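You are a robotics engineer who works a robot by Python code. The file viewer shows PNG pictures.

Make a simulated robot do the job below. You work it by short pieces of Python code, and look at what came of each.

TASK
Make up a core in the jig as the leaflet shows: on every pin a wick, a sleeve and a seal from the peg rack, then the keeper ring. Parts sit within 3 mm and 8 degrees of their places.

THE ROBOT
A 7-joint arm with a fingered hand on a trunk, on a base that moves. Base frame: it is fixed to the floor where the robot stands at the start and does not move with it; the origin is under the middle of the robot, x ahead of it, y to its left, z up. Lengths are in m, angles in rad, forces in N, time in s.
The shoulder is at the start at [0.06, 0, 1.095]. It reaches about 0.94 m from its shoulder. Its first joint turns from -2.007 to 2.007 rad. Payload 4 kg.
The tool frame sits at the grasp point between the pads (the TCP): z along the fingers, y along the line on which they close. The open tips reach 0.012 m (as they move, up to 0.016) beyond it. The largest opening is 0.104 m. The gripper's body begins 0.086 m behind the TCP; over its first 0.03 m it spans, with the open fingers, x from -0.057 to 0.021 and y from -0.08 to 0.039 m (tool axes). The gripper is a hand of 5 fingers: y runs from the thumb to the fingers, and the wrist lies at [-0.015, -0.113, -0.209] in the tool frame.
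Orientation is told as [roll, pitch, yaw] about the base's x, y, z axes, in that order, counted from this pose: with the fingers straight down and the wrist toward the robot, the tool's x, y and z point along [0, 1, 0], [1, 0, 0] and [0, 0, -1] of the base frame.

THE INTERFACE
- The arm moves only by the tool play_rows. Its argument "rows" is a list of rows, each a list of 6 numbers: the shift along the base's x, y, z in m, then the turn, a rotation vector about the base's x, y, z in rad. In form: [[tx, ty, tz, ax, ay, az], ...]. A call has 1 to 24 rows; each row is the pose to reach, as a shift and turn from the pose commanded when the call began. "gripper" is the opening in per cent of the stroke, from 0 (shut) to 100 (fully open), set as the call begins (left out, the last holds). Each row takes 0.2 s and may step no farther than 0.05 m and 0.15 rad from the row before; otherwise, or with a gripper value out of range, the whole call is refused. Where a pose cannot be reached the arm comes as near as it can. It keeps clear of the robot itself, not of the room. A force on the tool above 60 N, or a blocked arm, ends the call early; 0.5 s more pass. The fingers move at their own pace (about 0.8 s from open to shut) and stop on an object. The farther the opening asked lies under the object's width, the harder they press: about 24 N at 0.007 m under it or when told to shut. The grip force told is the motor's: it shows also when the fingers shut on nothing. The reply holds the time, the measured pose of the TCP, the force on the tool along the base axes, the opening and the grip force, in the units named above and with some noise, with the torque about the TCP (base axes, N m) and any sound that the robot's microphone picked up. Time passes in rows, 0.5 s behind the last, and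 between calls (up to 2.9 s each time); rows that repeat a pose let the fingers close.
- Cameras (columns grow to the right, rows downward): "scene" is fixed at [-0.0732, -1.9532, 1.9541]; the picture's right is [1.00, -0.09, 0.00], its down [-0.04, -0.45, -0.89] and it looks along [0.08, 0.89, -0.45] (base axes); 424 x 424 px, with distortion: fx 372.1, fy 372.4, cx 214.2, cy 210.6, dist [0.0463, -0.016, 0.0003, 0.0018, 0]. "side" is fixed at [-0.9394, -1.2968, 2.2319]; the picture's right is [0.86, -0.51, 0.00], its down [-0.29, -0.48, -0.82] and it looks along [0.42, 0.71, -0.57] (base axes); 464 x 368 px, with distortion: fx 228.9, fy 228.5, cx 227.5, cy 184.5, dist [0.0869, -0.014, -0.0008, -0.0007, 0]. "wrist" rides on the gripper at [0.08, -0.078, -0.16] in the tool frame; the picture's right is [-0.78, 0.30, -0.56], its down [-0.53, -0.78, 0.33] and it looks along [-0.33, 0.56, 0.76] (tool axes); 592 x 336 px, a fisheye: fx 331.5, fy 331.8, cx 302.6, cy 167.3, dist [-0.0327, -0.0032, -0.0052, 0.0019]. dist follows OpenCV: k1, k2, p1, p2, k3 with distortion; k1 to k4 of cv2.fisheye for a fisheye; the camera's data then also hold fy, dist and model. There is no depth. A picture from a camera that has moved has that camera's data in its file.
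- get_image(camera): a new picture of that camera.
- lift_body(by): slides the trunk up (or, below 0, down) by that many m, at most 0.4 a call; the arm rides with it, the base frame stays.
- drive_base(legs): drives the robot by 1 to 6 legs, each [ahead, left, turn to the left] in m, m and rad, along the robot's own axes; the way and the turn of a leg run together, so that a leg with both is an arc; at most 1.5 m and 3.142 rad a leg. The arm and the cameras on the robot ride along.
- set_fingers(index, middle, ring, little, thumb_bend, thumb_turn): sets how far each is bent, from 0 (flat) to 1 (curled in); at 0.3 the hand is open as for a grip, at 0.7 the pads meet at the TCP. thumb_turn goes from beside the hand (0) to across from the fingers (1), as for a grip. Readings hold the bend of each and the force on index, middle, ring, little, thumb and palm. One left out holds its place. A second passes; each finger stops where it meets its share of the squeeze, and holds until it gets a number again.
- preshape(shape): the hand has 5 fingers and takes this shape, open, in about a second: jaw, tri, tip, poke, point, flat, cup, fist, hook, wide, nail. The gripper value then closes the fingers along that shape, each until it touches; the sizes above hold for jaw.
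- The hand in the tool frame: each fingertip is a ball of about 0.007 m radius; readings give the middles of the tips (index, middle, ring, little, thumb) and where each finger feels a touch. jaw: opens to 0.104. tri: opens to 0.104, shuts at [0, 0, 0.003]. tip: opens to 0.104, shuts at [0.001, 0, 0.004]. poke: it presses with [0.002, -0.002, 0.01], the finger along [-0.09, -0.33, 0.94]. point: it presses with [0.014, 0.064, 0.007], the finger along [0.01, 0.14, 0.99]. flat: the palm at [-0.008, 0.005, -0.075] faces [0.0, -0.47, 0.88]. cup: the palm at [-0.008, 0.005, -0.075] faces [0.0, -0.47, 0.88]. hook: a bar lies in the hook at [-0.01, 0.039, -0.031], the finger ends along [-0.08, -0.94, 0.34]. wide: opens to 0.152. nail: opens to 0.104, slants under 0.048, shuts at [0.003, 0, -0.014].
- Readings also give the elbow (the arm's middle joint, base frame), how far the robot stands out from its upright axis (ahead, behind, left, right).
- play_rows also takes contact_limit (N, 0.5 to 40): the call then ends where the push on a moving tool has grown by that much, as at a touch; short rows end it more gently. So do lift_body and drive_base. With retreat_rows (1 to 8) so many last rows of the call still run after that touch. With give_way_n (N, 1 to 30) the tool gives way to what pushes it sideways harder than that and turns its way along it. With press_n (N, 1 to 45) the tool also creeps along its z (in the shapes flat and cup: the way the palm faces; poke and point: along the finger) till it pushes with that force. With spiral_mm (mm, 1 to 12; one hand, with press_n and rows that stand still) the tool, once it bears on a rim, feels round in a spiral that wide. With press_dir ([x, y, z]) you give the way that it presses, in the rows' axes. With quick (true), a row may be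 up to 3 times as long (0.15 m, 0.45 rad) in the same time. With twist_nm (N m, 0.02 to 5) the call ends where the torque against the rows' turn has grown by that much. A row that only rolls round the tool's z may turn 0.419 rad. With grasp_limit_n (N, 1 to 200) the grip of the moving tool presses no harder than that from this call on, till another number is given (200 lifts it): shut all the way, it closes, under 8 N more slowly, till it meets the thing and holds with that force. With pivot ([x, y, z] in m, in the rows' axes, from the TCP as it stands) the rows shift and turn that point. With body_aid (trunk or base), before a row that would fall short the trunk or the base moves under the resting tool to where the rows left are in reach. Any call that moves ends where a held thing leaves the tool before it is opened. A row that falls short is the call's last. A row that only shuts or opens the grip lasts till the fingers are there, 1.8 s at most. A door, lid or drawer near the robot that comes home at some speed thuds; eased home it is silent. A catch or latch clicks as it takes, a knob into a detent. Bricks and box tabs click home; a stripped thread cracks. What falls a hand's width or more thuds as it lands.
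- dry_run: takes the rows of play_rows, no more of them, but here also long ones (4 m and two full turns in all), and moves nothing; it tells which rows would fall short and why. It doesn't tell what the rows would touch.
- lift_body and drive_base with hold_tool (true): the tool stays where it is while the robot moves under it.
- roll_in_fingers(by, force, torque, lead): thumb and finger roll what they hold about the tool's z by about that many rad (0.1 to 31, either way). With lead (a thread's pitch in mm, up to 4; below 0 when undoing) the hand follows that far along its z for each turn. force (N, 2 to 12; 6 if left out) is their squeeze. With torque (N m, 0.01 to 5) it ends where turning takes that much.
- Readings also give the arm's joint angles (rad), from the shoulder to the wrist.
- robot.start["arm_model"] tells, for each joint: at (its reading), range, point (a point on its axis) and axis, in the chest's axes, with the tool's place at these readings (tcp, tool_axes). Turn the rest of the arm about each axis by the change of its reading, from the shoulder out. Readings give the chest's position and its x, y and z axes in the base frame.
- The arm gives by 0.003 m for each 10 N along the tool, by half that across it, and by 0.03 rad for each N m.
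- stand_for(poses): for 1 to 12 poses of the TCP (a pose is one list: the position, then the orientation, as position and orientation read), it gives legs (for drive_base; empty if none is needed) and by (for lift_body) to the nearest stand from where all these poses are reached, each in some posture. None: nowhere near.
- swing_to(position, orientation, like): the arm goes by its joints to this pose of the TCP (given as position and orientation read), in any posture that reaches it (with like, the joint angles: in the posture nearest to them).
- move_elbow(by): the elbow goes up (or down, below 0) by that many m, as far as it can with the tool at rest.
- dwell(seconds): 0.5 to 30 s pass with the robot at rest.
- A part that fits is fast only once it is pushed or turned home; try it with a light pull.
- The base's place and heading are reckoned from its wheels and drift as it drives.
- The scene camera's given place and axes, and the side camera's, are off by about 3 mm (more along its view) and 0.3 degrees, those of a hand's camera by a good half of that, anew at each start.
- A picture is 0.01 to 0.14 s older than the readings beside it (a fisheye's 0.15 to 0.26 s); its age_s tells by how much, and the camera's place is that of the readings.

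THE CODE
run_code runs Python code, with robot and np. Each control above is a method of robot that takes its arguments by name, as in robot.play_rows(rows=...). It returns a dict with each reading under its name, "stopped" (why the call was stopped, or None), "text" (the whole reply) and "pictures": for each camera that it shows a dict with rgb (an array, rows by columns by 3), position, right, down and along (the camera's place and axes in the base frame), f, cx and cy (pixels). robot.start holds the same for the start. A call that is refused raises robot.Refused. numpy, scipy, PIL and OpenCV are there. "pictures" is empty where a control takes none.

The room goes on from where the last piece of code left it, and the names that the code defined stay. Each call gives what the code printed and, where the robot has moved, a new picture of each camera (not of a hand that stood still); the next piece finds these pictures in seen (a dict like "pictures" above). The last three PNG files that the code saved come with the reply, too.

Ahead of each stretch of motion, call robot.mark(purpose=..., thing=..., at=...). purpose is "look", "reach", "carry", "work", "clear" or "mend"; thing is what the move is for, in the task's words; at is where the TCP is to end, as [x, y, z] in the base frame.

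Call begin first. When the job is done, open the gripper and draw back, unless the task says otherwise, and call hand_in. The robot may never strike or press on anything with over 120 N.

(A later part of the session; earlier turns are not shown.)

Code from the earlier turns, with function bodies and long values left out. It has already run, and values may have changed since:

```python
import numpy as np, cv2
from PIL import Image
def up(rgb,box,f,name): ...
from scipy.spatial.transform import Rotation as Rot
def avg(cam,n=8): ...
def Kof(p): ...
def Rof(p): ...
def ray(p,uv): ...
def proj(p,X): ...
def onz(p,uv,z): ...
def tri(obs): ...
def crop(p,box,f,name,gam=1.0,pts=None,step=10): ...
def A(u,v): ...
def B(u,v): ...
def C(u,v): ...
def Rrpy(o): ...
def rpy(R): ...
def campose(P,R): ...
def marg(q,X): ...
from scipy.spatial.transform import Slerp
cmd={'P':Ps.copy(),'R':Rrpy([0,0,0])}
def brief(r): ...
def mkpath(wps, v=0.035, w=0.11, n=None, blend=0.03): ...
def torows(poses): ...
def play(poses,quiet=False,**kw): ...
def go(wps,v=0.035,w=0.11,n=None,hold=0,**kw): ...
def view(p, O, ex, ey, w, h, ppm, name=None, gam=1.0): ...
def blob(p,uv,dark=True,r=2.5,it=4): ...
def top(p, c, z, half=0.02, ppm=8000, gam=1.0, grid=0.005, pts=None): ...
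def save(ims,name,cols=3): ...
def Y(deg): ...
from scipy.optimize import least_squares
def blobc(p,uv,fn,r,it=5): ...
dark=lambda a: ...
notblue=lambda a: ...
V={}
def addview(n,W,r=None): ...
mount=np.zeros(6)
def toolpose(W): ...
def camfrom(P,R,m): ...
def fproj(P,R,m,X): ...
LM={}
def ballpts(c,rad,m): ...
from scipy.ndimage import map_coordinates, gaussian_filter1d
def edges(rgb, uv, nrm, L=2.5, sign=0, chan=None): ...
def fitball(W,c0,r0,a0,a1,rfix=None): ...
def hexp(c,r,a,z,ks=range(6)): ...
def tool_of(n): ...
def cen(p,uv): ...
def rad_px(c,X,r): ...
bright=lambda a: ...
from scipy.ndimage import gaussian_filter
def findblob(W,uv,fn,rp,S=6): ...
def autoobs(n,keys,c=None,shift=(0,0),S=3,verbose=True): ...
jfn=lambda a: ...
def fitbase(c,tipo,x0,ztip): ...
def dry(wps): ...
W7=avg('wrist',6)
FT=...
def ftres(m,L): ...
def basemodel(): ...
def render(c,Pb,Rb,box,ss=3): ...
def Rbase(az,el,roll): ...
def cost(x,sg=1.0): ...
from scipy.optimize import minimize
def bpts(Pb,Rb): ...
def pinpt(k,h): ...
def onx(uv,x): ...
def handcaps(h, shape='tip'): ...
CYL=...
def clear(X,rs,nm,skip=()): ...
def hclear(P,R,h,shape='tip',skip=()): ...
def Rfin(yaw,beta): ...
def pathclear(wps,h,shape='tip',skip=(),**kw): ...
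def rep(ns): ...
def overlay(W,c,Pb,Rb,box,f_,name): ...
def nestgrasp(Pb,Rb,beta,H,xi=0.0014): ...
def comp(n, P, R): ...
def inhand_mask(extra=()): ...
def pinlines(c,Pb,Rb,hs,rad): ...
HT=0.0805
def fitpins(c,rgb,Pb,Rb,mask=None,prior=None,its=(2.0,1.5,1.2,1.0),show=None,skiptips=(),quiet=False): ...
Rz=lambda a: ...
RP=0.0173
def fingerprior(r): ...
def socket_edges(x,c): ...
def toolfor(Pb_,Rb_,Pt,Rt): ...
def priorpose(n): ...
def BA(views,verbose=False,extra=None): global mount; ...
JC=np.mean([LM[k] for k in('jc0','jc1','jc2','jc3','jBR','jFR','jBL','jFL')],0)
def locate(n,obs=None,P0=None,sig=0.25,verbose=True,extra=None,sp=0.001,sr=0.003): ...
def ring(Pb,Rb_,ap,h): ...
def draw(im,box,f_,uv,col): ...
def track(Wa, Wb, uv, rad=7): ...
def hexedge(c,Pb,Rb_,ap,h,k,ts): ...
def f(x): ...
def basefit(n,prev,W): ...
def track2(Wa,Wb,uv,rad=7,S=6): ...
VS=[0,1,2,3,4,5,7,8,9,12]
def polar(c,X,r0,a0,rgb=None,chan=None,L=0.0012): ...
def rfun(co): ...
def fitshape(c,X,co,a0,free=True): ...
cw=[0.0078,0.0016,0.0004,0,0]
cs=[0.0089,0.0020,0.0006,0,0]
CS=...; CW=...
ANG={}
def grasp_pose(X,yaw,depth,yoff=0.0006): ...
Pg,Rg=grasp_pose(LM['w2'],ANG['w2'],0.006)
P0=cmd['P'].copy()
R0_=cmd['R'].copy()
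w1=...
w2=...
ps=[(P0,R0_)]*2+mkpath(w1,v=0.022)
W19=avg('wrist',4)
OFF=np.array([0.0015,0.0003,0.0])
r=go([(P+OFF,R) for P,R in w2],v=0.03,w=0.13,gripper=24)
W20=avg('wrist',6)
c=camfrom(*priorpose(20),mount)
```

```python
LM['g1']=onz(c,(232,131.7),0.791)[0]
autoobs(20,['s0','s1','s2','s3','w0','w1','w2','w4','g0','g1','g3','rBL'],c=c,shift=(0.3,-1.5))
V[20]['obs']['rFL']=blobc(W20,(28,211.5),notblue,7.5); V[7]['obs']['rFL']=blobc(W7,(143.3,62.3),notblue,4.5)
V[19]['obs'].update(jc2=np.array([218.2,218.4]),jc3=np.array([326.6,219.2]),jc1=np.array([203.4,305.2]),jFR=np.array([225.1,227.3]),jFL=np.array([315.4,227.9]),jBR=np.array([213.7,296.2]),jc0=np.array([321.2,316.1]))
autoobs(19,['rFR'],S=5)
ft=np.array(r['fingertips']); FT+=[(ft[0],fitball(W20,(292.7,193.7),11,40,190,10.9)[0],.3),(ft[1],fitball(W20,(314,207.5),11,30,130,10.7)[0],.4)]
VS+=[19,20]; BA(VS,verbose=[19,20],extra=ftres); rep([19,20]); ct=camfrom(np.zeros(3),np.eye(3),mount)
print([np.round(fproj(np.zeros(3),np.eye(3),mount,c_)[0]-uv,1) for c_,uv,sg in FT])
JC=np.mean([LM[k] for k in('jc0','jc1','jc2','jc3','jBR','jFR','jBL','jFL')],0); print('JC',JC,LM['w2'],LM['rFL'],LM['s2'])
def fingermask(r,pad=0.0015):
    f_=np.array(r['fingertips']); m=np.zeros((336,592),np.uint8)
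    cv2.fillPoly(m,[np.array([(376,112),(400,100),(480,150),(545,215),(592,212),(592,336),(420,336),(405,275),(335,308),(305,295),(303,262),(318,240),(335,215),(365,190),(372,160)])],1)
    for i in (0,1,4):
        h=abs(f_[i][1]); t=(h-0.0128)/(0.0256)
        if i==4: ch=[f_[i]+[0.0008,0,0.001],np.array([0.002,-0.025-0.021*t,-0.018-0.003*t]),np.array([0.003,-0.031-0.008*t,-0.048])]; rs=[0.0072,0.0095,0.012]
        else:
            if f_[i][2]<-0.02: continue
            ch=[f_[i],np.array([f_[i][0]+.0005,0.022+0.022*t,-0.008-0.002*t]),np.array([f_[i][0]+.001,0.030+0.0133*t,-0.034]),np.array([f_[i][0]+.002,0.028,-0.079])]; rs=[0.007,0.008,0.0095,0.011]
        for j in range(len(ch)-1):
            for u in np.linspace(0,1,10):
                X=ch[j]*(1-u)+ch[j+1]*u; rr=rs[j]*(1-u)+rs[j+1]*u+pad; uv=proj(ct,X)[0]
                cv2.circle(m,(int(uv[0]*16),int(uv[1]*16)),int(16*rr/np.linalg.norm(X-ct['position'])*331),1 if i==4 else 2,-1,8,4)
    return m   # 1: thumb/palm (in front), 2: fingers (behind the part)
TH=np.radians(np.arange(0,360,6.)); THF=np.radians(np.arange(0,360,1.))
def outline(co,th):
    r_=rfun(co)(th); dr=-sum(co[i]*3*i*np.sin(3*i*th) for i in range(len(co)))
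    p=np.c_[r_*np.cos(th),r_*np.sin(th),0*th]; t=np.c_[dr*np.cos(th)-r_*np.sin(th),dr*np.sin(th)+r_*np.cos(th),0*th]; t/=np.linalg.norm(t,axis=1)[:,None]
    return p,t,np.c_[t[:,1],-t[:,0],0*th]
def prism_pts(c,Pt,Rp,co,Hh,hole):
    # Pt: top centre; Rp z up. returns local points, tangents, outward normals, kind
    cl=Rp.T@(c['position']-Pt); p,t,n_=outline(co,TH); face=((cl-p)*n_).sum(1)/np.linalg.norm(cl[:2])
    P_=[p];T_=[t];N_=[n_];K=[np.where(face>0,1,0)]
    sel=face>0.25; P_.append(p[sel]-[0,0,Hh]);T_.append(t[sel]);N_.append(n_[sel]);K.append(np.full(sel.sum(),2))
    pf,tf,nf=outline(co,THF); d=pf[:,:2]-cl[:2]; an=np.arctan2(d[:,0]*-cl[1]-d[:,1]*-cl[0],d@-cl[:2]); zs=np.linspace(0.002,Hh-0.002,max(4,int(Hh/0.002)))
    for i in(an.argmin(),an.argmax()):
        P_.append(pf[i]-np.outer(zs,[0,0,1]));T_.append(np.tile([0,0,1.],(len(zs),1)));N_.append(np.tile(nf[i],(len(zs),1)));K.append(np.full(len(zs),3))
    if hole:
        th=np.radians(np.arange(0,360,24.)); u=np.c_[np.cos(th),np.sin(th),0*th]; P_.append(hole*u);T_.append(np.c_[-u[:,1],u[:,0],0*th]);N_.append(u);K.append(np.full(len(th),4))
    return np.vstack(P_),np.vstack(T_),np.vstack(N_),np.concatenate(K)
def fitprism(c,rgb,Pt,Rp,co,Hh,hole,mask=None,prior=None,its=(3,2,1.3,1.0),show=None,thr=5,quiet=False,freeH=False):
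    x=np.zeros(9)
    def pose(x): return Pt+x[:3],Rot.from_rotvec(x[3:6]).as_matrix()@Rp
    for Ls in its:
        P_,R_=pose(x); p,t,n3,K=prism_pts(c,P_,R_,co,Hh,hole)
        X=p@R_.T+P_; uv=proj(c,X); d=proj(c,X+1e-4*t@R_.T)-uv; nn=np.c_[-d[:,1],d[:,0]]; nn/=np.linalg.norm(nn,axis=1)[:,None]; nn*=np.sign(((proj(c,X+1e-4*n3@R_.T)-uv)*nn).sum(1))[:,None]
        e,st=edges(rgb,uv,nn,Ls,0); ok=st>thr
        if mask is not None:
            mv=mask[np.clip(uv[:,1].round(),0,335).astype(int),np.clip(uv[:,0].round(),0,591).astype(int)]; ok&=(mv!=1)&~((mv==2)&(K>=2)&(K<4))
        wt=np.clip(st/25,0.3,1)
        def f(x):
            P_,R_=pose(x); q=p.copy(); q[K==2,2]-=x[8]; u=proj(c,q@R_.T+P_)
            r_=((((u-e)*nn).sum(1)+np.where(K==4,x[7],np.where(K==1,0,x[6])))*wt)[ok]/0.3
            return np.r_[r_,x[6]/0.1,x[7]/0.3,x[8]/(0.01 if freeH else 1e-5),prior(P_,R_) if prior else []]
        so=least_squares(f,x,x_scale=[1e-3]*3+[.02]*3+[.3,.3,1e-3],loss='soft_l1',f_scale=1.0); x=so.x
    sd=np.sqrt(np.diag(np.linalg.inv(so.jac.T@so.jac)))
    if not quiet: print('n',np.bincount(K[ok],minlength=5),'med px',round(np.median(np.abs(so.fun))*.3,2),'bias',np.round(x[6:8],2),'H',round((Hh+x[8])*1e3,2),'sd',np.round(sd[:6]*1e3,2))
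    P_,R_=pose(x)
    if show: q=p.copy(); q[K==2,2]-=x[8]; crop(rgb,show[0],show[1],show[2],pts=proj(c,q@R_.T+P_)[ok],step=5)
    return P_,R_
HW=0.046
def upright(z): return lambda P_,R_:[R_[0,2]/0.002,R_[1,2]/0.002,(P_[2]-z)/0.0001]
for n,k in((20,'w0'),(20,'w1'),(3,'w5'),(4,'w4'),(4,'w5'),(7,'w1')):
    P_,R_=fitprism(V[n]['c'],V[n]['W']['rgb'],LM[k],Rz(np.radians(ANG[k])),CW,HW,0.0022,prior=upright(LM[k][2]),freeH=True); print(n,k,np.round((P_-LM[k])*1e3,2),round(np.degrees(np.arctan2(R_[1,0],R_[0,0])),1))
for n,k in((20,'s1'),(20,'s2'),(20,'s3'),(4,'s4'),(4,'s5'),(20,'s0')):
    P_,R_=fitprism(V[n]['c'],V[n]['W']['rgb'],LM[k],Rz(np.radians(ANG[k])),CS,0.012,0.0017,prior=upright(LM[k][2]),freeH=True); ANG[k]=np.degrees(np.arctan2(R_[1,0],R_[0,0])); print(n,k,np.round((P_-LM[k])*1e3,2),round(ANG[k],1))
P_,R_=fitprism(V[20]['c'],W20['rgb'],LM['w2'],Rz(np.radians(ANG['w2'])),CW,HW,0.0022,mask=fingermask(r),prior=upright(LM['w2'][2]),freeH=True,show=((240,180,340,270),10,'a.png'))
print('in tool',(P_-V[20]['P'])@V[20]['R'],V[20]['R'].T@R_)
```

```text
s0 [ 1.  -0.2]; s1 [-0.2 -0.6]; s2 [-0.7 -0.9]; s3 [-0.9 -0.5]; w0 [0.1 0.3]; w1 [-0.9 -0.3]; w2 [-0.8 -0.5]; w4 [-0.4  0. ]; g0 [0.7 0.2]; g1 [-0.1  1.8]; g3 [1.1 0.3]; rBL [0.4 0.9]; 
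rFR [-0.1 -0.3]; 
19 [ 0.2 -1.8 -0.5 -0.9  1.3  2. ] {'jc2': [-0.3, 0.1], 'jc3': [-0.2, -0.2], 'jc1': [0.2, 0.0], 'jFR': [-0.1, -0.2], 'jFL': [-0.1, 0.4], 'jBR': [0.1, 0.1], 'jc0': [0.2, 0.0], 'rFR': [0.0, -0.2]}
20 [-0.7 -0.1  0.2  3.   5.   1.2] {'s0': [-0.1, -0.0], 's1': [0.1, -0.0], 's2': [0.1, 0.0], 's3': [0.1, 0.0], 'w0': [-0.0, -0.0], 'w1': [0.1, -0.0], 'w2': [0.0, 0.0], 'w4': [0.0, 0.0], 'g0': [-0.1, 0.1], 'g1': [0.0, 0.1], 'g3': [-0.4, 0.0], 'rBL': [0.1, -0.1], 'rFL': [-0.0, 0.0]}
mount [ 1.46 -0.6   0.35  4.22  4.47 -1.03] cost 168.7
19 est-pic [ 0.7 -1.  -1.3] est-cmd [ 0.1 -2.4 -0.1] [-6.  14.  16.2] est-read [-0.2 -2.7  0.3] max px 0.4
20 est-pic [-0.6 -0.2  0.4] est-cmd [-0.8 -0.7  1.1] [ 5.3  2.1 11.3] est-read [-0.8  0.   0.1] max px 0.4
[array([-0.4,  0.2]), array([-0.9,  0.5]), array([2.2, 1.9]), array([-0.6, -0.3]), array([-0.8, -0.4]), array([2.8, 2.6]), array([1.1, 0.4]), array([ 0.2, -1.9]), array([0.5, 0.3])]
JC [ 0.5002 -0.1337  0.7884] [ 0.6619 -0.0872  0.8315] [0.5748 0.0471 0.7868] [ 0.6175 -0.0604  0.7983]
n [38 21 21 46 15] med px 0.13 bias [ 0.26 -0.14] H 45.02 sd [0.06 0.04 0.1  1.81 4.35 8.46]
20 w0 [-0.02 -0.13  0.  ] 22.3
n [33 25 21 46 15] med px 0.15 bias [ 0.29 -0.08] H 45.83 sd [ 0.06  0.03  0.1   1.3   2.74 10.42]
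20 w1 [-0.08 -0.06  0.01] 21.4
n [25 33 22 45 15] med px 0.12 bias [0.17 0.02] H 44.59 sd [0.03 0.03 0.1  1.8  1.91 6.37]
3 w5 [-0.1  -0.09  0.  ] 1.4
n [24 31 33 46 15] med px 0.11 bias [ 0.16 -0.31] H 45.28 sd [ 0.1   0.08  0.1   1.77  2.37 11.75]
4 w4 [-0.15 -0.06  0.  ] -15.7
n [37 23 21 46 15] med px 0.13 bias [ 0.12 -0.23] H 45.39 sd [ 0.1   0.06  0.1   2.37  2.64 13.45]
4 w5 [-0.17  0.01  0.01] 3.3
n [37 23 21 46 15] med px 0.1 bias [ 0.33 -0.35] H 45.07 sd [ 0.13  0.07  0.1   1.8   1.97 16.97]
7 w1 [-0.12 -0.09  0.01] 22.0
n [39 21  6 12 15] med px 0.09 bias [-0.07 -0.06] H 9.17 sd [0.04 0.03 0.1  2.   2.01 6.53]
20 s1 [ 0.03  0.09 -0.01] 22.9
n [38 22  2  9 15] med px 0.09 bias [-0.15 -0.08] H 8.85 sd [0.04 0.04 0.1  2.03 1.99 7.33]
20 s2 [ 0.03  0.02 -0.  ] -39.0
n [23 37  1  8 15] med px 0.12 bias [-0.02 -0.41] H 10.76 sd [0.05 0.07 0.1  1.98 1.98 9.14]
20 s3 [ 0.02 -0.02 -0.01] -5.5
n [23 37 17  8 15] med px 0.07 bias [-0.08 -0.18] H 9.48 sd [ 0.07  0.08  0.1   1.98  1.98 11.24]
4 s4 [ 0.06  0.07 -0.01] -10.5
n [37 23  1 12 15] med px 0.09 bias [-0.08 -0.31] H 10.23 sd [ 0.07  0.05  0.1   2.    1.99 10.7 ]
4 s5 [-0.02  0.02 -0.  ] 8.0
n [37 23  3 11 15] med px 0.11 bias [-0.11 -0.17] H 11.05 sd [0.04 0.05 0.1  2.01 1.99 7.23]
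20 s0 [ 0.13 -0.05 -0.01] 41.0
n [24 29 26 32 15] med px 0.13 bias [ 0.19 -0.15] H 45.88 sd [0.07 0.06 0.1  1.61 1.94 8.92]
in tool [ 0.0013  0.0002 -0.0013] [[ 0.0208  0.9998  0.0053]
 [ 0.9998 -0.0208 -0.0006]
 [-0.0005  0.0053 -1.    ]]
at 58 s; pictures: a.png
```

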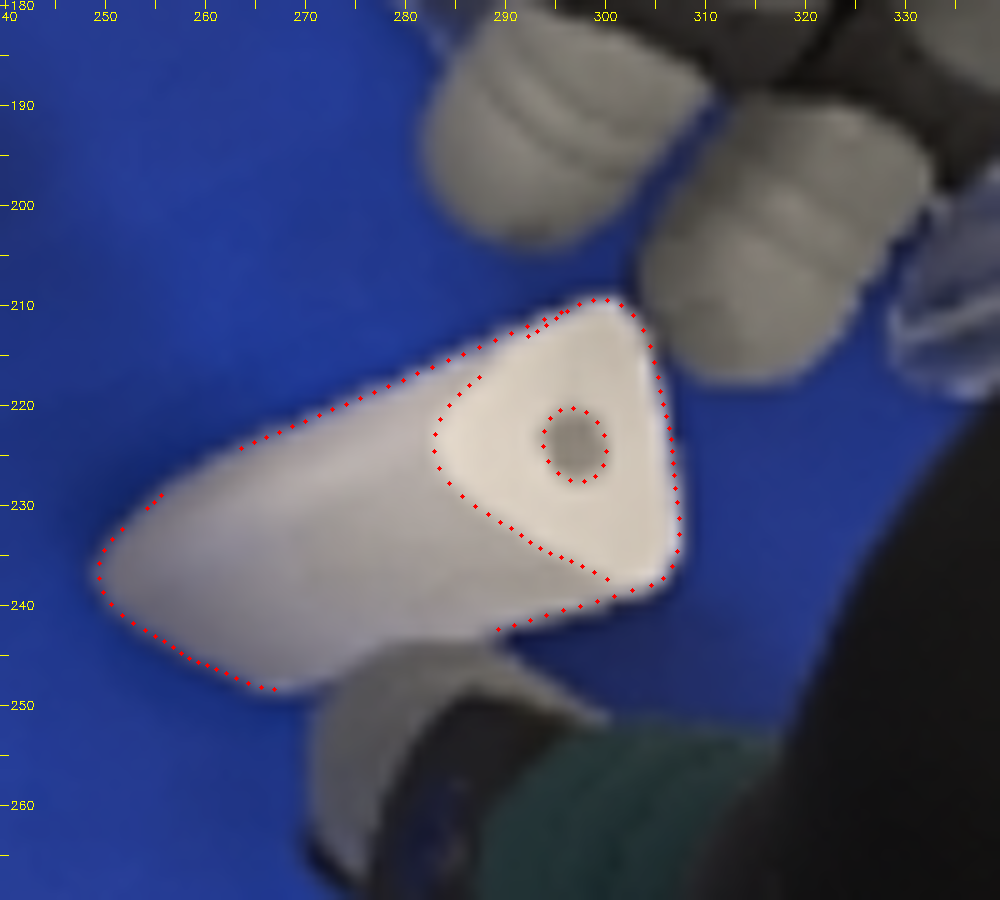

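```python
HW=0.0454
P=cmd['P']+cmd['R']@np.array([0.0012,-0.0004,0.0008])
r=play([(P,cmd['R'])]*5,gripper=0,grasp_limit_n=6)
print(r['fingertips'])
W21=avg('wrist',6); addview(21,W21,r)
Pt0=np.array([0.0001,0.0,-0.0022]); Rt0=np.array([[0,1,0],[1,0,0],[0,0,-1.]])
Pt,Rt=fitprism(ct,W21['rgb'],Pt0,Rt0,CW,HW,0.0022,mask=fingermask(r),prior=lambda P_,R_:[(P_[2]+0.0022)/0.0003],show=((240,180,340,270),10,'a.png'),its=(4,3,2,1.3,1))
print(Pt,Rt)
```

```text
{'stopped': None, 'time_s': 59.6, 'position': [0.6608, -0.0872, 0.8289], 'orientation': [0.001, -0.003, 0.123], 'ft_force': [-0.1, 0.9, -0.9], 'torque': [-0.01, -0.02, 0.05], 'opening': 0.0045, 'finger_force': 6.0, 'finger forces': [2.4, 2.3, 0.0, 0.0, 5.0, 0.1]}
   mean force [0.11, 0.02, 0.17]
   touch [[0.0046, 0.0036, 0.0045], [-0.0039, 0.0051, 0.0046], None, None, [-0.0003, -0.0061, 0.0035]]
   joints allow a turn about the tool's z of [0.524, -1.92]
[[0.0091, 0.0072, 0.004], [-0.0082, 0.0089, 0.0043], [-0.025, -0.0067, -0.0608], [-0.0365, -0.0075, -0.0656], [0.0008, -0.0125, 0.0032]]
n [11 28 22  6 11] med px 0.31 bias [-0.3  -0.31] H 45.4 sd [ 0.17  0.19  0.31  4.23  5.29 17.36]
[-0.0016  0.0017 -0.0023] [[-0.0769  0.9969 -0.0146]
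 [ 0.997   0.0771  0.0098]
 [ 0.0109 -0.0138 -0.9998]]
at 60 s; pictures: scene, wrist, side, a.png
```

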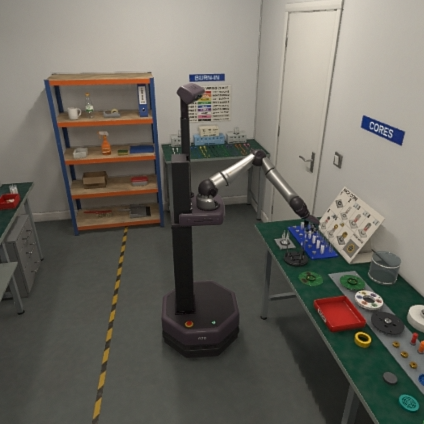

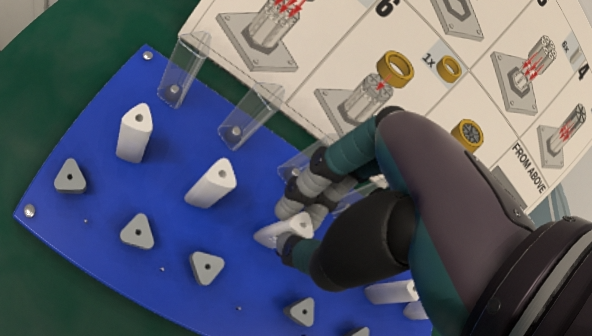

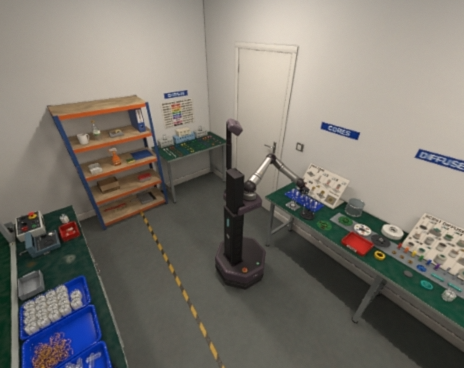

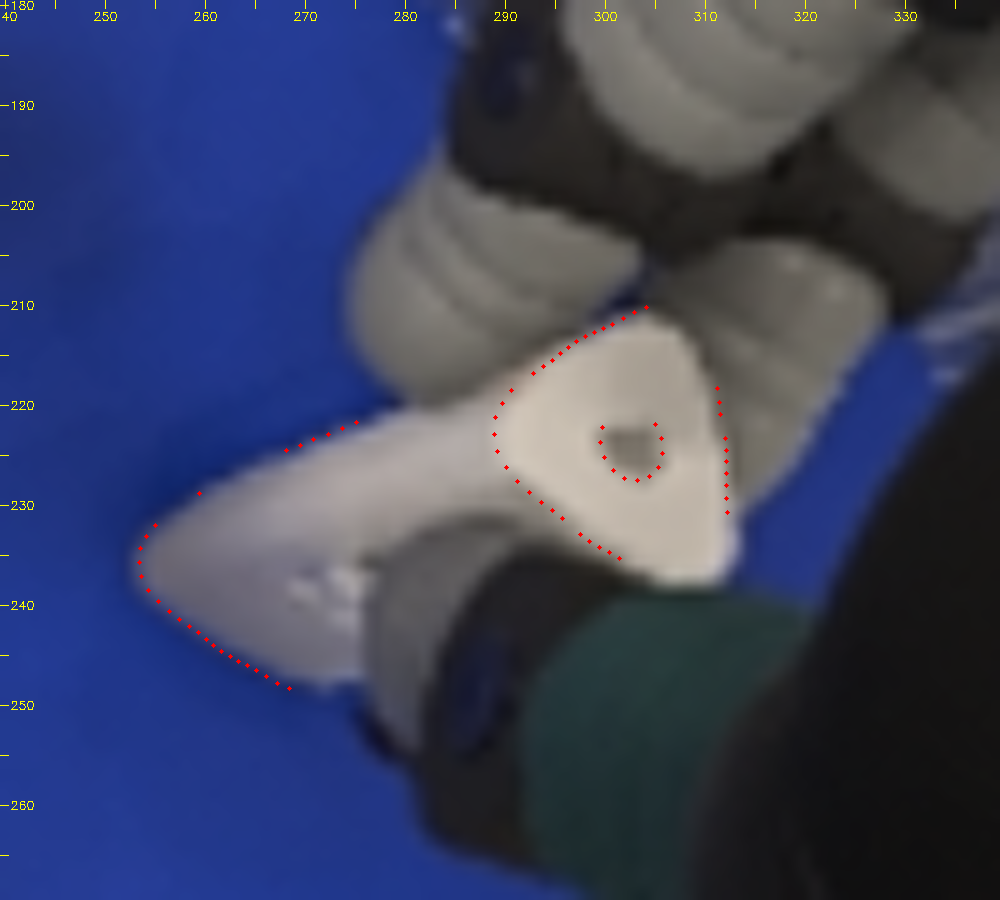

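```python
ft=np.array(r['fingertips']); print(proj(ct,ft[[0,1,4]]), fitball(W21,(285.5,209),11,110,200,11.0))
autoobs(21,['s0','s1','s2','s3','w0','w1','g0','g1','rBL','rFL'],c=V[20]['c'],shift=(2.5,0),S=4,verbose=False); locate(21); print('moved in tool',(V[21]['P']-V[20]['P'])@V[20]['R']*1e3)
print('unmoved wick in tool',(LM['w2']-V[21]['P'])@V[21]['R']*1e3)
def rayat(c,uv,z): return onz(c,uv,z)[0]
best=[]
for a_ in(-8,-3,3,8):
    P0_=rayat(ct,(302.6,224.3),-0.003)
    Pt,Rt=fitprism(ct,W21['rgb'],P0_,Rt0@Rz(np.radians(a_)),CW,HW,0.0022,mask=fingermask(r,0.0005),its=(2,1.5,1.3,1),show=((240,180,340,270),10,'a.png' if a_==3 else None)); print(a_,Pt*1e3,Rt[:,0],Rt[:,2])
Pt_,Rt_=fitprism(ct,W20['rgb'],np.array([0.0013,0.0002,-0.0013]),Rt0,CW,HW,0.0022,mask=fingermask(V[20]['r'],0.0005)); print('open, free depth',Pt_*1e3,Rt_[:,2])
m=fingermask(r,0.0005); im=W21['rgb'].copy(); im[m==1,0]=120; im[m==2,1]=160; crop(im,(240,160,360,290),7,'b.png')
```

```text
[[285.5687 209.5337]
 [308.5171 220.9466]
 [286.8075 244.706 ]] (array([285.1815, 209.4571]), 11.0, np.float64(0.39))
loc 21 [ 0.3  0.1 -0.6  1.9  3.   0.3] {'s0': [-0.1, -0.1], 's1': [0.2, -0.0], 's2': [0.0, -0.1], 's3': [0.0, -0.0], 'w0': [-0.0, -0.1], 'w1': [0.1, 0.1], 'g0': [-0.0, -0.1], 'g1': [-0.4, 0.6], 'rBL': [0.1, -0.1], 'rFL': [-0.0, 0.0]} sd [0.11 0.07 0.2  1.56 1.78 0.81]
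moved in tool [ 1.3902 -0.7341  2.2491]
unmoved wick in tool [-0.1104  1.0807 -3.5498]
n [ 9 25 28  0 10] med px 0.2 bias [-0.16 -0.48] H 45.4 sd [ 0.61  0.62  1.28  3.24  4.38 14.89]
-8 [ 0.4432 -0.7842 -6.5391] [ 0.0095  0.9998 -0.0172] [-0.004  -0.0172 -0.9998]
n [12 25 19  5  9] med px 0.24 bias [-0.48 -0.44] H 45.4 sd [ 0.67  0.68  1.4   3.53  4.83 17.9 ]
-3 [ 1.3306 -1.5997 -8.3954] [-0.0555  0.9984 -0.011 ] [ 0.0003 -0.011  -0.9999]
n [10 25 25  0  9] med px 0.2 bias [-0.22 -0.46] H 45.4 sd [ 0.67  0.69  1.41  3.47  4.31 15.  ]
3 [ 0.7347 -1.0292 -7.0576] [ 0.0044  0.9999 -0.0167] [-0.0021 -0.0167 -0.9999]
n [ 9 25 28  0  9] med px 0.17 bias [-0.11 -0.44] H 45.4 sd [ 0.57  0.58  1.18  3.51  3.93 15.04]
8 [ 0.2644 -0.5776 -6.1119] [ 0.0095  0.9998 -0.0166] [-0.0036 -0.0166 -0.9999]
n [24 31 26 33 15] med px 0.14 bias [ 0.03 -0.17] H 45.4 sd [0.42 0.42 0.87 2.49 3.01 8.95]
open, free depth [ 2.2914 -0.7052 -3.2824] [ 0.0041  0.0012 -1.    ]
at 60 s; pictures: a.png, b.png
```

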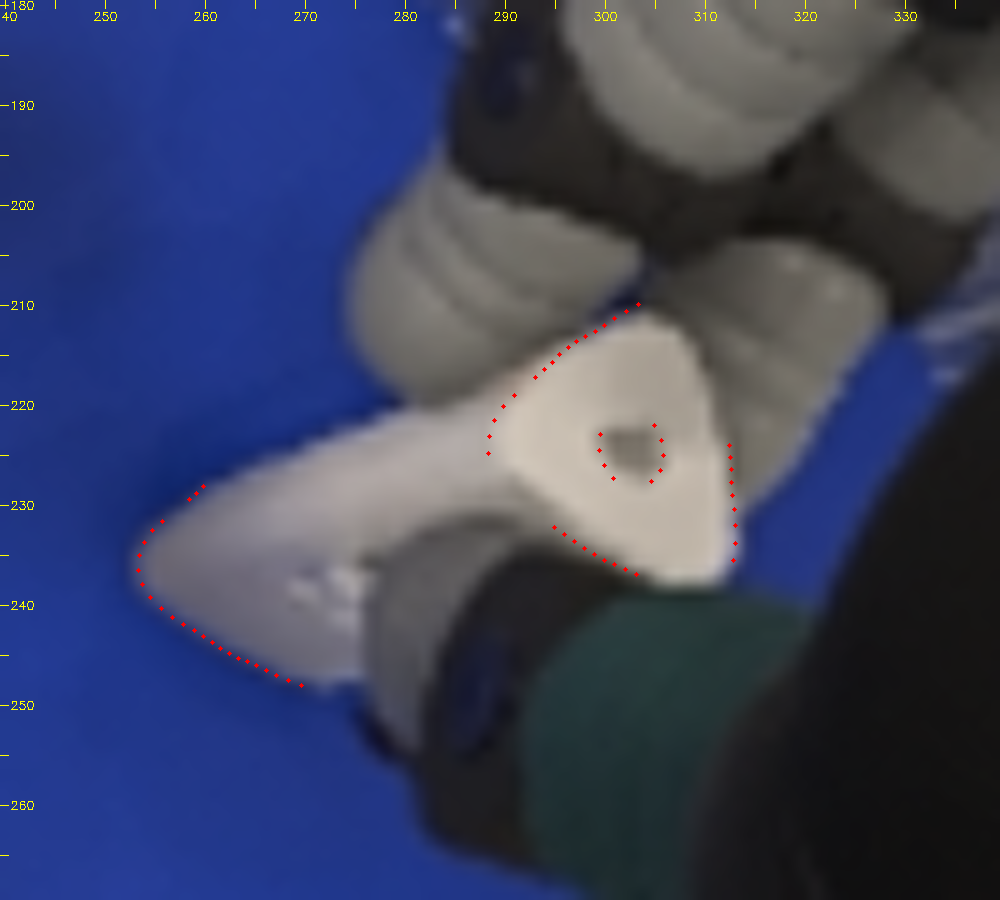

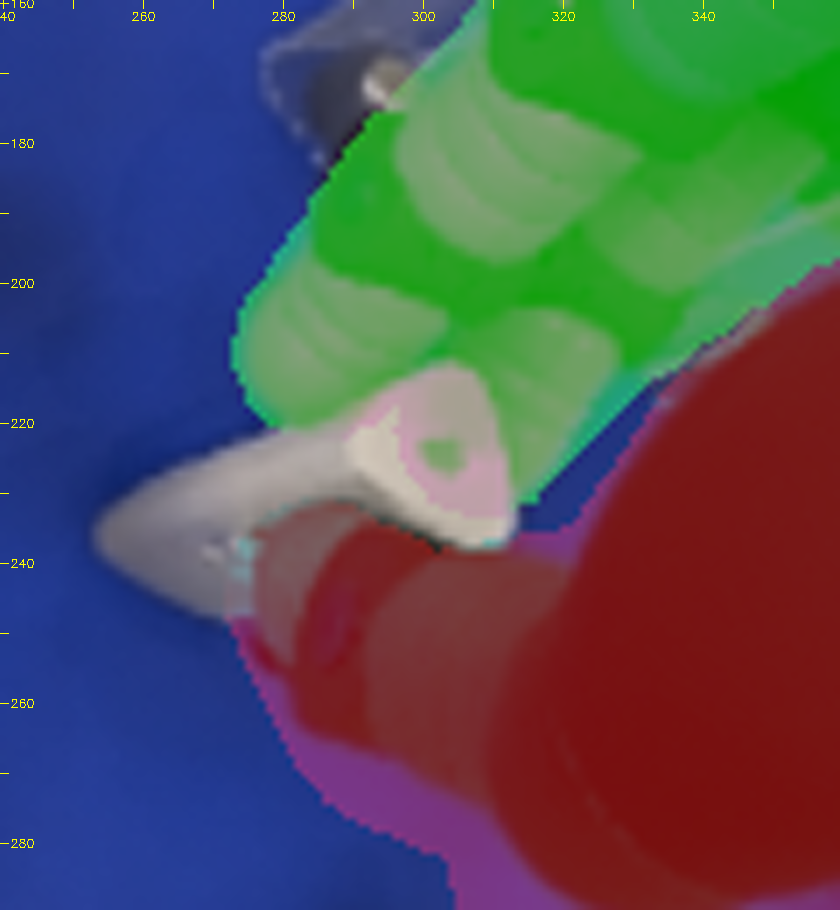

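```python
P0_=rayat(ct,(302.6,224.3),-0.0036); print(P0_)
p,t,n3,K=prism_pts(ct,P0_,Rt0,CW,HW,0.0022)
a=crop(W21,(245,200,320,255),11,None,pts=proj(ct,p@Rt0.T+P0_),step=5)
P1_=(LM['w2']-V[21]['P'])@V[21]['R']
p,t,n3,K=prism_pts(ct,P1_,Rt0,CW,HW,0.0022)
b=crop(W21,(245,200,320,255),11,None,pts=proj(ct,p@Rt0.T+P1_),step=5)
Image.fromarray(np.hstack([a,b])).save('a.png')
ims=[crop(robot.get_image(camera='wrist')['pictures']['wrist'],(245,200,320,255),7,None) for i in range(3)]+[crop(seen['wrist'],(245,200,320,255),7,None)]
save(ims,'b.png',2)
```

```text
[-0.001   0.0008 -0.0036]
at 60 s; pictures: a.png, b.png
```

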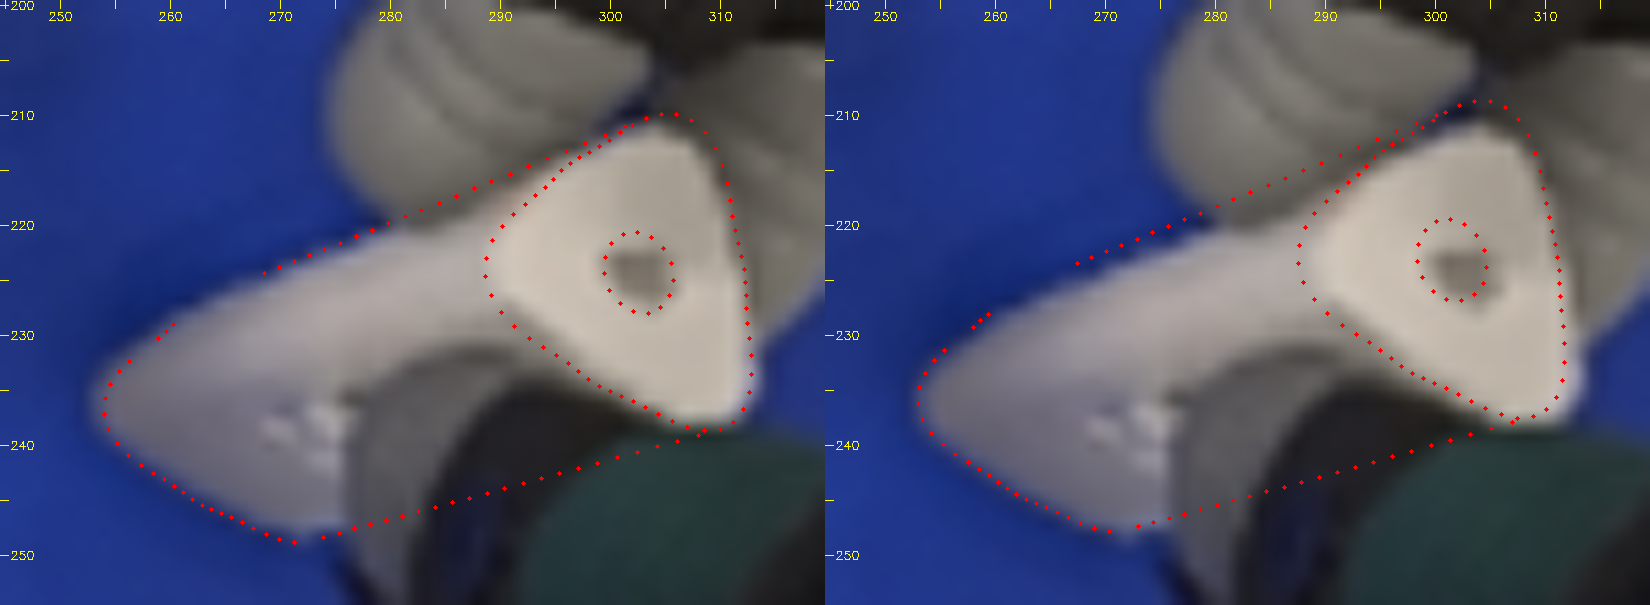

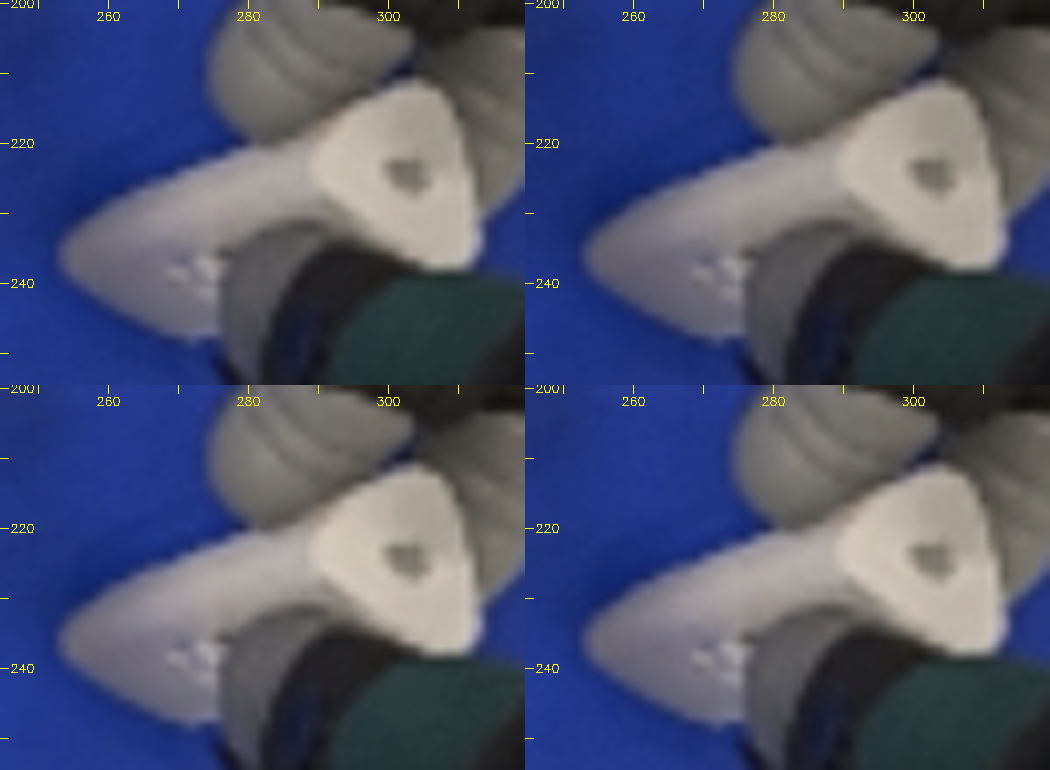

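```python
def gradfield(rgb,box,ss=6,sg=0.55):
    x0,y0,x1,y1=box; im=cv2.resize(rgb[y0:y1,x0:x1].astype(np.float32),None,fx=ss,fy=ss,interpolation=cv2.INTER_CUBIC)
    im=np.sqrt(np.clip(im,0,None)+10)*24
    gx=np.stack([gaussian_filter(im[...,i],sg*ss,order=(0,1)) for i in range(3)],-1)*ss; gy=np.stack([gaussian_filter(im[...,i],sg*ss,order=(1,0)) for i in range(3)],-1)*ss
    def samp(uv,nn):
        u=np.clip(((uv[:,0]-x0+.5)*ss-.5),0,im.shape[1]-1.001); v=np.clip(((uv[:,1]-y0+.5)*ss-.5),0,im.shape[0]-1.001); i=v.astype(int); j=u.astype(int); a=(v-i)[:,None]; b=(u-j)[:,None]
        G=lambda g:g[i,j]*(1-a)*(1-b)+g[i+1,j]*a*(1-b)+g[i,j+1]*(1-a)*b+g[i+1,j+1]*a*b
        return G(gx)*nn[:,:1]+G(gy)*nn[:,1:]
    return samp
def prism_uv(c,P_,R_,co,Hh,hole):
    p,t,n3,K=prism_pts(c,P_,R_,co,Hh,hole); X=p@R_.T+P_; n=len(X); U=proj(c,np.vstack([X,X+1e-4*t@R_.T,X+1e-4*n3@R_.T])); uv=U[:n]; d=U[n:2*n]-uv
    nn=np.c_[-d[:,1],d[:,0]]; nn/=np.linalg.norm(nn,axis=1)[:,None]; nn*=np.sign(((U[2*n:]-uv)*nn).sum(1))[:,None]; return uv,nn,K
def searchprism(c,rgb,P0_,R0_,co,Hh,hole,mask,prior,box=(225,180,345,285),starts=6,amp=(0.0008,0.02,0.08),seed=0):
    S=gradfield(rgb,box); rs=np.random.RandomState(seed); scl=np.array([amp[0]]*2+[0.0002]+[amp[1]]*2+[amp[2]])
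    def pose(y): x=y*scl; return P0_+x[:3],Rot.from_rotvec(x[3:]).as_matrix()@R0_
    def cost(y):
        P_,R_=pose(y); uv,nn,K=prism_uv(c,P_,R_,co,Hh,hole); g=np.linalg.norm(S(uv,nn),axis=1)/1.73; sc_=np.log1p(g/8)
        if mask is not None:
            mv=mask[np.clip(uv[:,1].round(),0,335).astype(int),np.clip(uv[:,0].round(),0,591).astype(int)]; sc_=np.where(mv==1,0.8,sc_)
        return -sum(sc_[K==k].mean()*w for k,w in((0,35),(1,15),(2,25),(3,35),(4,10)) if (K==k).any())+0.5*np.sum(np.square(prior(P_,R_)))
    out=[]
    for i in range(starts):
        y0=rs.randn(6)*(i>0)*0.8; so=minimize(cost,y0,method='Nelder-Mead',options=dict(initial_simplex=y0+np.vstack([np.zeros(6),np.eye(6)*0.7]),maxfev=450,xatol=.02,fatol=.01)); out.append((so.fun,)+pose(so.x))
    out.sort(key=lambda t:t[0]); return out
m=fingermask(r,0.0)
out=searchprism(ct,W21['rgb'],P0_,Rt0,CW,HW,0.0022,m,lambda P_,R_:[(P_[2]+0.0036)/0.0002],starts=8)
for f_,P_,R_ in out: print(round(f_,1),P_*1e3,'yaw',round(np.degrees(np.arctan2(R_[0,0],R_[1,0])),1),'bottom',(P_-HW*R_[:,2])*1e3)
_,Pt,Rt=out[0]
crop(W21,(245,200,320,255),14,'a.png',pts=prism_uv(ct,Pt,Rt,CW,HW,0.0022)[0],step=5)
```

```text
-163.7 [-0.9361  0.3308 -3.4483] yaw -0.6 bottom [-0.9499  0.8906 41.9483]
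-162.9 [-1.0679  0.4389 -3.314 ] yaw -0.7 bottom [-0.8818  0.8824 42.0834]
-162.0 [-1.0119  0.118  -3.5504] yaw -1.8 bottom [-0.9651  0.815  41.8442]
-161.9 [-0.9699  0.051  -3.5918] yaw -0.9 bottom [-1.1917  0.8753 41.8001]
-161.7 [-0.8578  0.0884 -3.6607] yaw -1.0 bottom [-1.1419  0.8528 41.732 ]
-161.2 [-1.1751  0.5434 -3.1465] yaw -0.8 bottom [-0.7737  0.9223 42.2501]
-157.1 [-1.1221  1.0734 -3.4217] yaw -6.7 bottom [-0.9017  0.8488 41.9772]
-155.8 [-1.1278  0.8696 -3.4057] yaw -4.6 bottom [-1.0192  0.9755 41.994 ]
at 60 s; pictures: a.png
```

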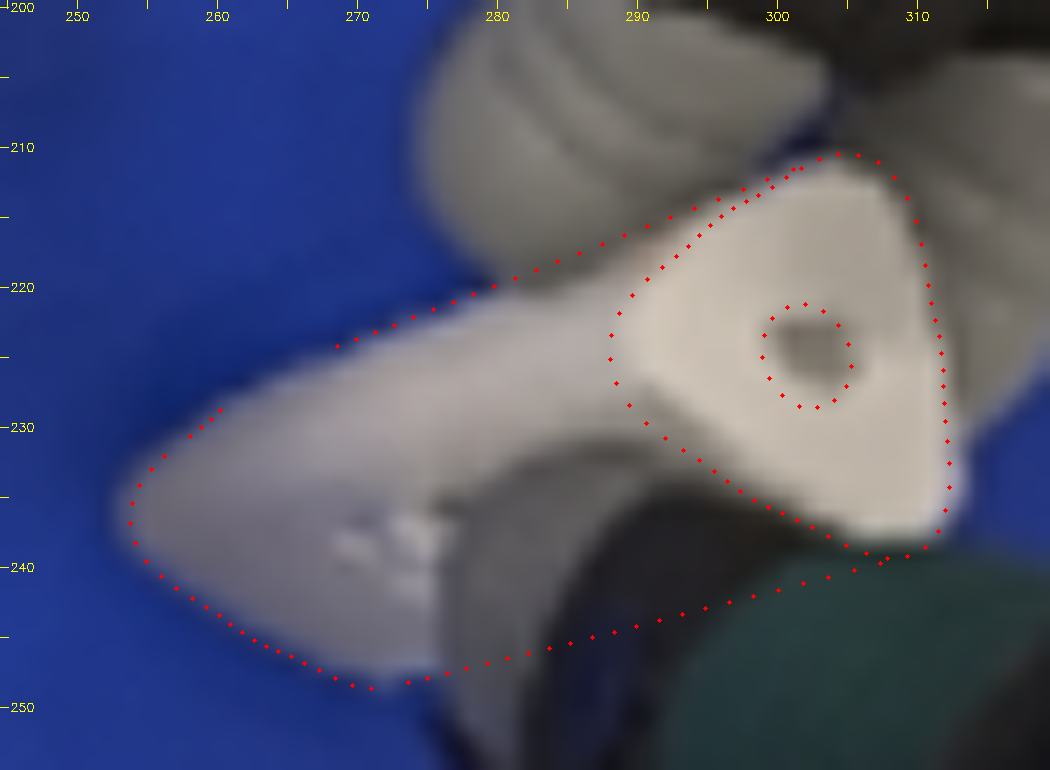

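```python
a=crop(W20,(240,200,315,255),11,None,step=5,gam=0.8); b=crop(W21,(245,200,320,255),11,None,step=5,gam=0.8)
def bl(W,box):
    g=W['rgb'].astype(float); x=np.clip((g[...,0]/(g[...,2]+1)-0.2)/0.8,0,1)*255; return crop(np.dstack([x]*3).astype(np.uint8),box,11,None,step=5)
Image.fromarray(np.vstack([np.hstack([a,b]),np.hstack([bl(W20,(240,200,315,255)),bl(W21,(245,200,320,255))])])).save('a.png')
```

```text
at 60 s; pictures: a.png
```

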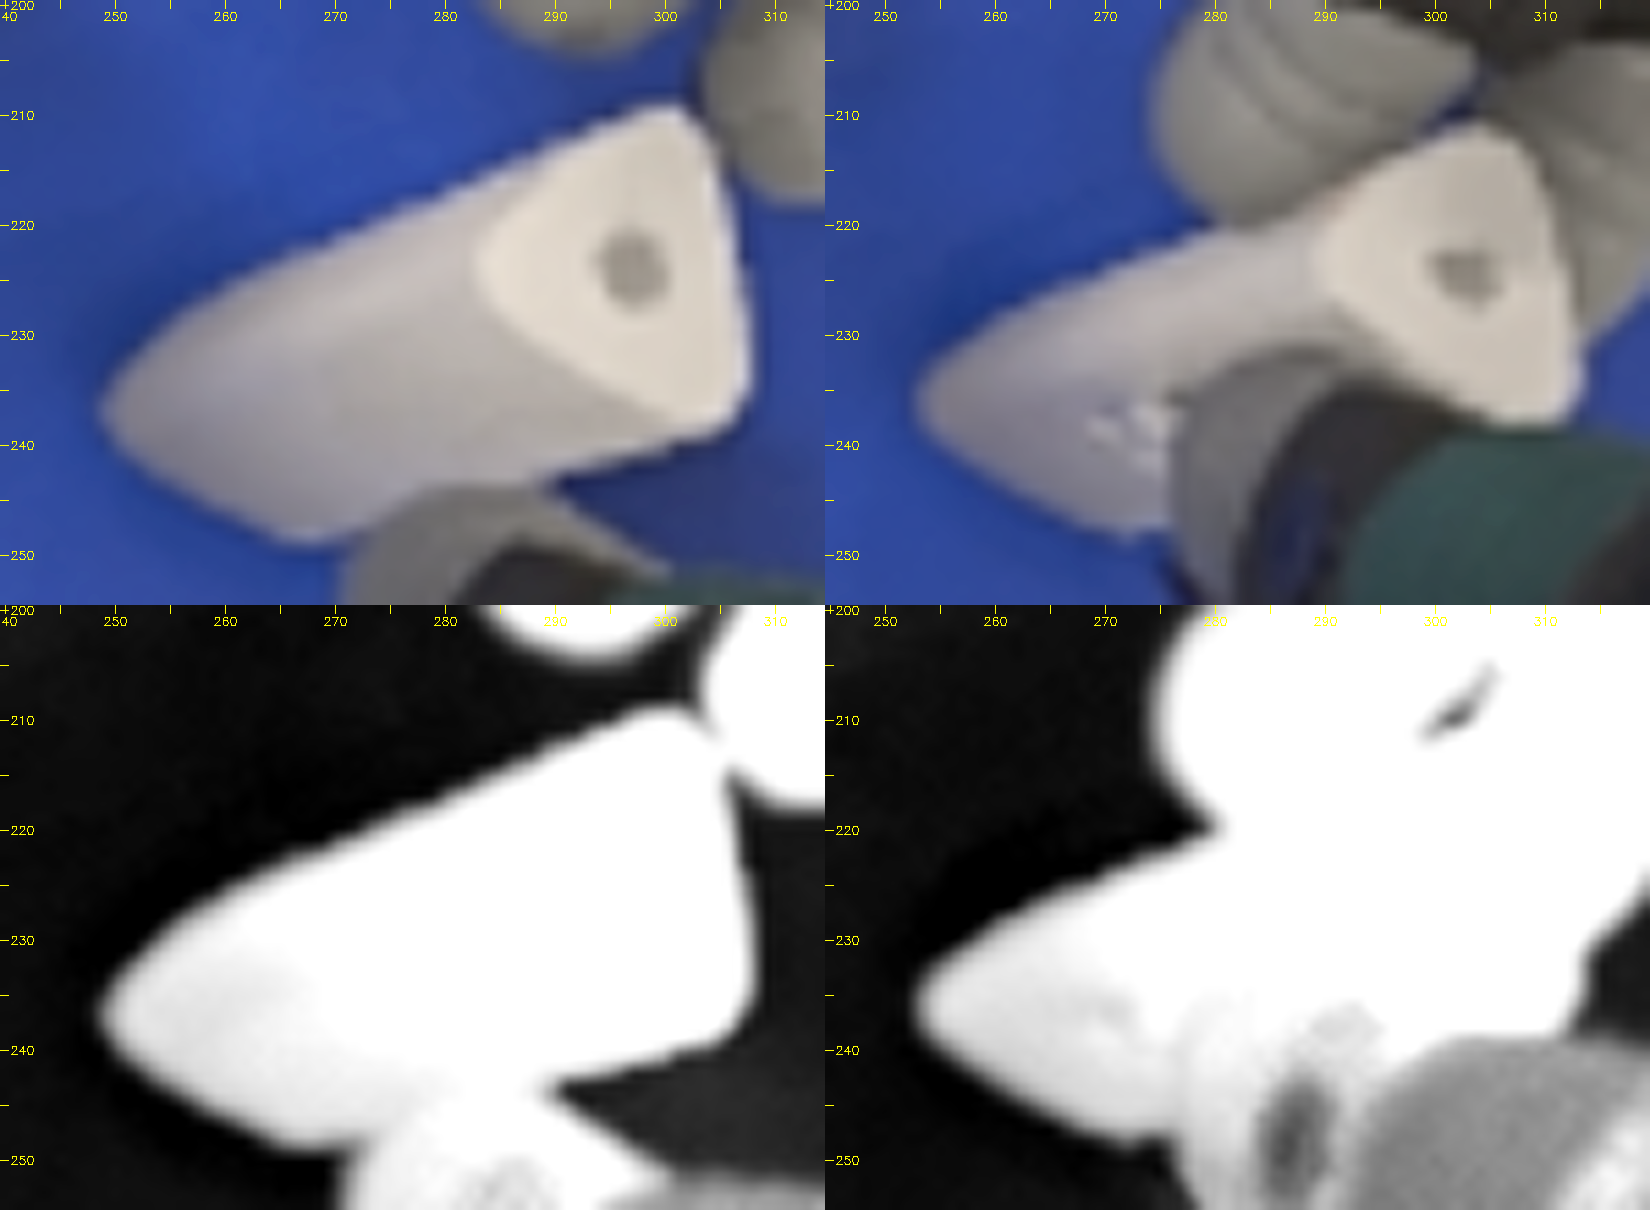

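```python
# pins in the map, from view 19
PA=np.radians(36.85)
m19=inhand_mask([[(232,236),(300,236),(330,240),(330,300),(232,300)]])
pb,Rb_=fitpins(V[19]['c'],W19['rgb'],np.r_[JC[:2],0.788],Rz(PA),m19,prior=lambda P_,R_:[R_[0,2]/0.002,R_[1,2]/0.002,(P_[0]-JC[0])/0.0002,(P_[1]-JC[1])/0.0002])
print(pb-JC,np.degrees(np.arctan2(Rb_[1,0],Rb_[0,0])))
PBZ=pb[2]; PBC=pb[:2].copy()
def pintip(k): return np.r_[PBC+RP*np.array([np.cos(PA+k*np.pi/3),np.sin(PA+k*np.pi/3)]),PBZ+HT]
def partyaw(k): return 36.85 if k%2 else -23.15
ZIN=-0.00355
Pt=np.array([-0.0008,0.0005,ZIN]); Rt=Rt0.copy()
def placepose(k,gap,Pt,Rt,Hh):
    Rp=Rz(np.radians(partyaw(k))); return toolfor(pintip(k)+[0,0,gap+Hh],Rp,Pt,Rt)
k=3
Ph,Rh=placepose(k,0.005,Pt,Rt,HW); print(Ph,np.degrees(rpy(Rh)))
P0=cmd['P'].copy()
wp=[(P0+[0,0,0.03],None),(P0+[-0.025,-0.006,0.075],Y(12)),(Ph+OFF+[0.035,0.008,0.012],Y(32)),(Ph+OFF+[0,0,0.006],Rh),(Ph+OFF,Rh)]
assert dry(wp)
robot.mark(purpose='carry',thing='wick',at=[float(Ph[0]),float(Ph[1]),0.882])
r=go(wp,v=0.025)
print(r['fingertips'],r.get('touch'))
W22=avg('wrist',6); addview(22,W22,r)
c=camfrom(*priorpose(22),mount)
crop(W22,(0,0,592,336),2.6,'a.png',pts=proj(c,list(LM.values())),step=20)
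crop(W22,(150,190,330,336),8,'b.png',pts=np.vstack([proj(c,list(LM.values())),proj(c,[pintip(i) for i in range(6)])]),step=5)
```

```text
n 121 tips [ 1.6 -0.1 -0.   0.1 -0.5] rms px 0.53 radii [1.51 1.96 0.97] sd [0.16 0.22 0.36 1.86 1.77 3.2 ]
[ 0.0006 -0.0004  0.0024] 36.017260929922436
[ 0.4861 -0.1442  0.9181] [ 0.    0.   36.85]
every row is in reach
{'stopped': None, 'time_s': 62.3, 'position': [0.4872, -0.1454, 0.9202], 'orientation': [-0.003, 0.0, 0.652], 'ft_force': [0.2, 0.2, -0.1], 'torque': [-0.03, 0.0, 0.02], 'opening': 0.0046, 'finger_force': 6.1, 'finger forces': [2.2, 2.2, 0.0, 0.0, 4.6, 0.0]}
   touch [[0.0052, 0.004, 0.0049], [-0.0044, 0.0051, 0.0048], None, None, [-0.0004, -0.0051, 0.0029]]
   joints allow a turn about the tool's z of [1.222, -4.887]
[[0.0091, 0.0072, 0.004], [-0.0095, 0.0079, 0.0039], [-0.0248, -0.0043, -0.0647], [-0.0376, -0.0064, -0.0708], [0.0, -0.011, 0.002]] [[0.0052, 0.004, 0.0049], [-0.0044, 0.0051, 0.0048], None, None, [-0.0004, -0.0051, 0.0029]]
at 62 s; pictures: scene, wrist, side, a.png, b.png
```

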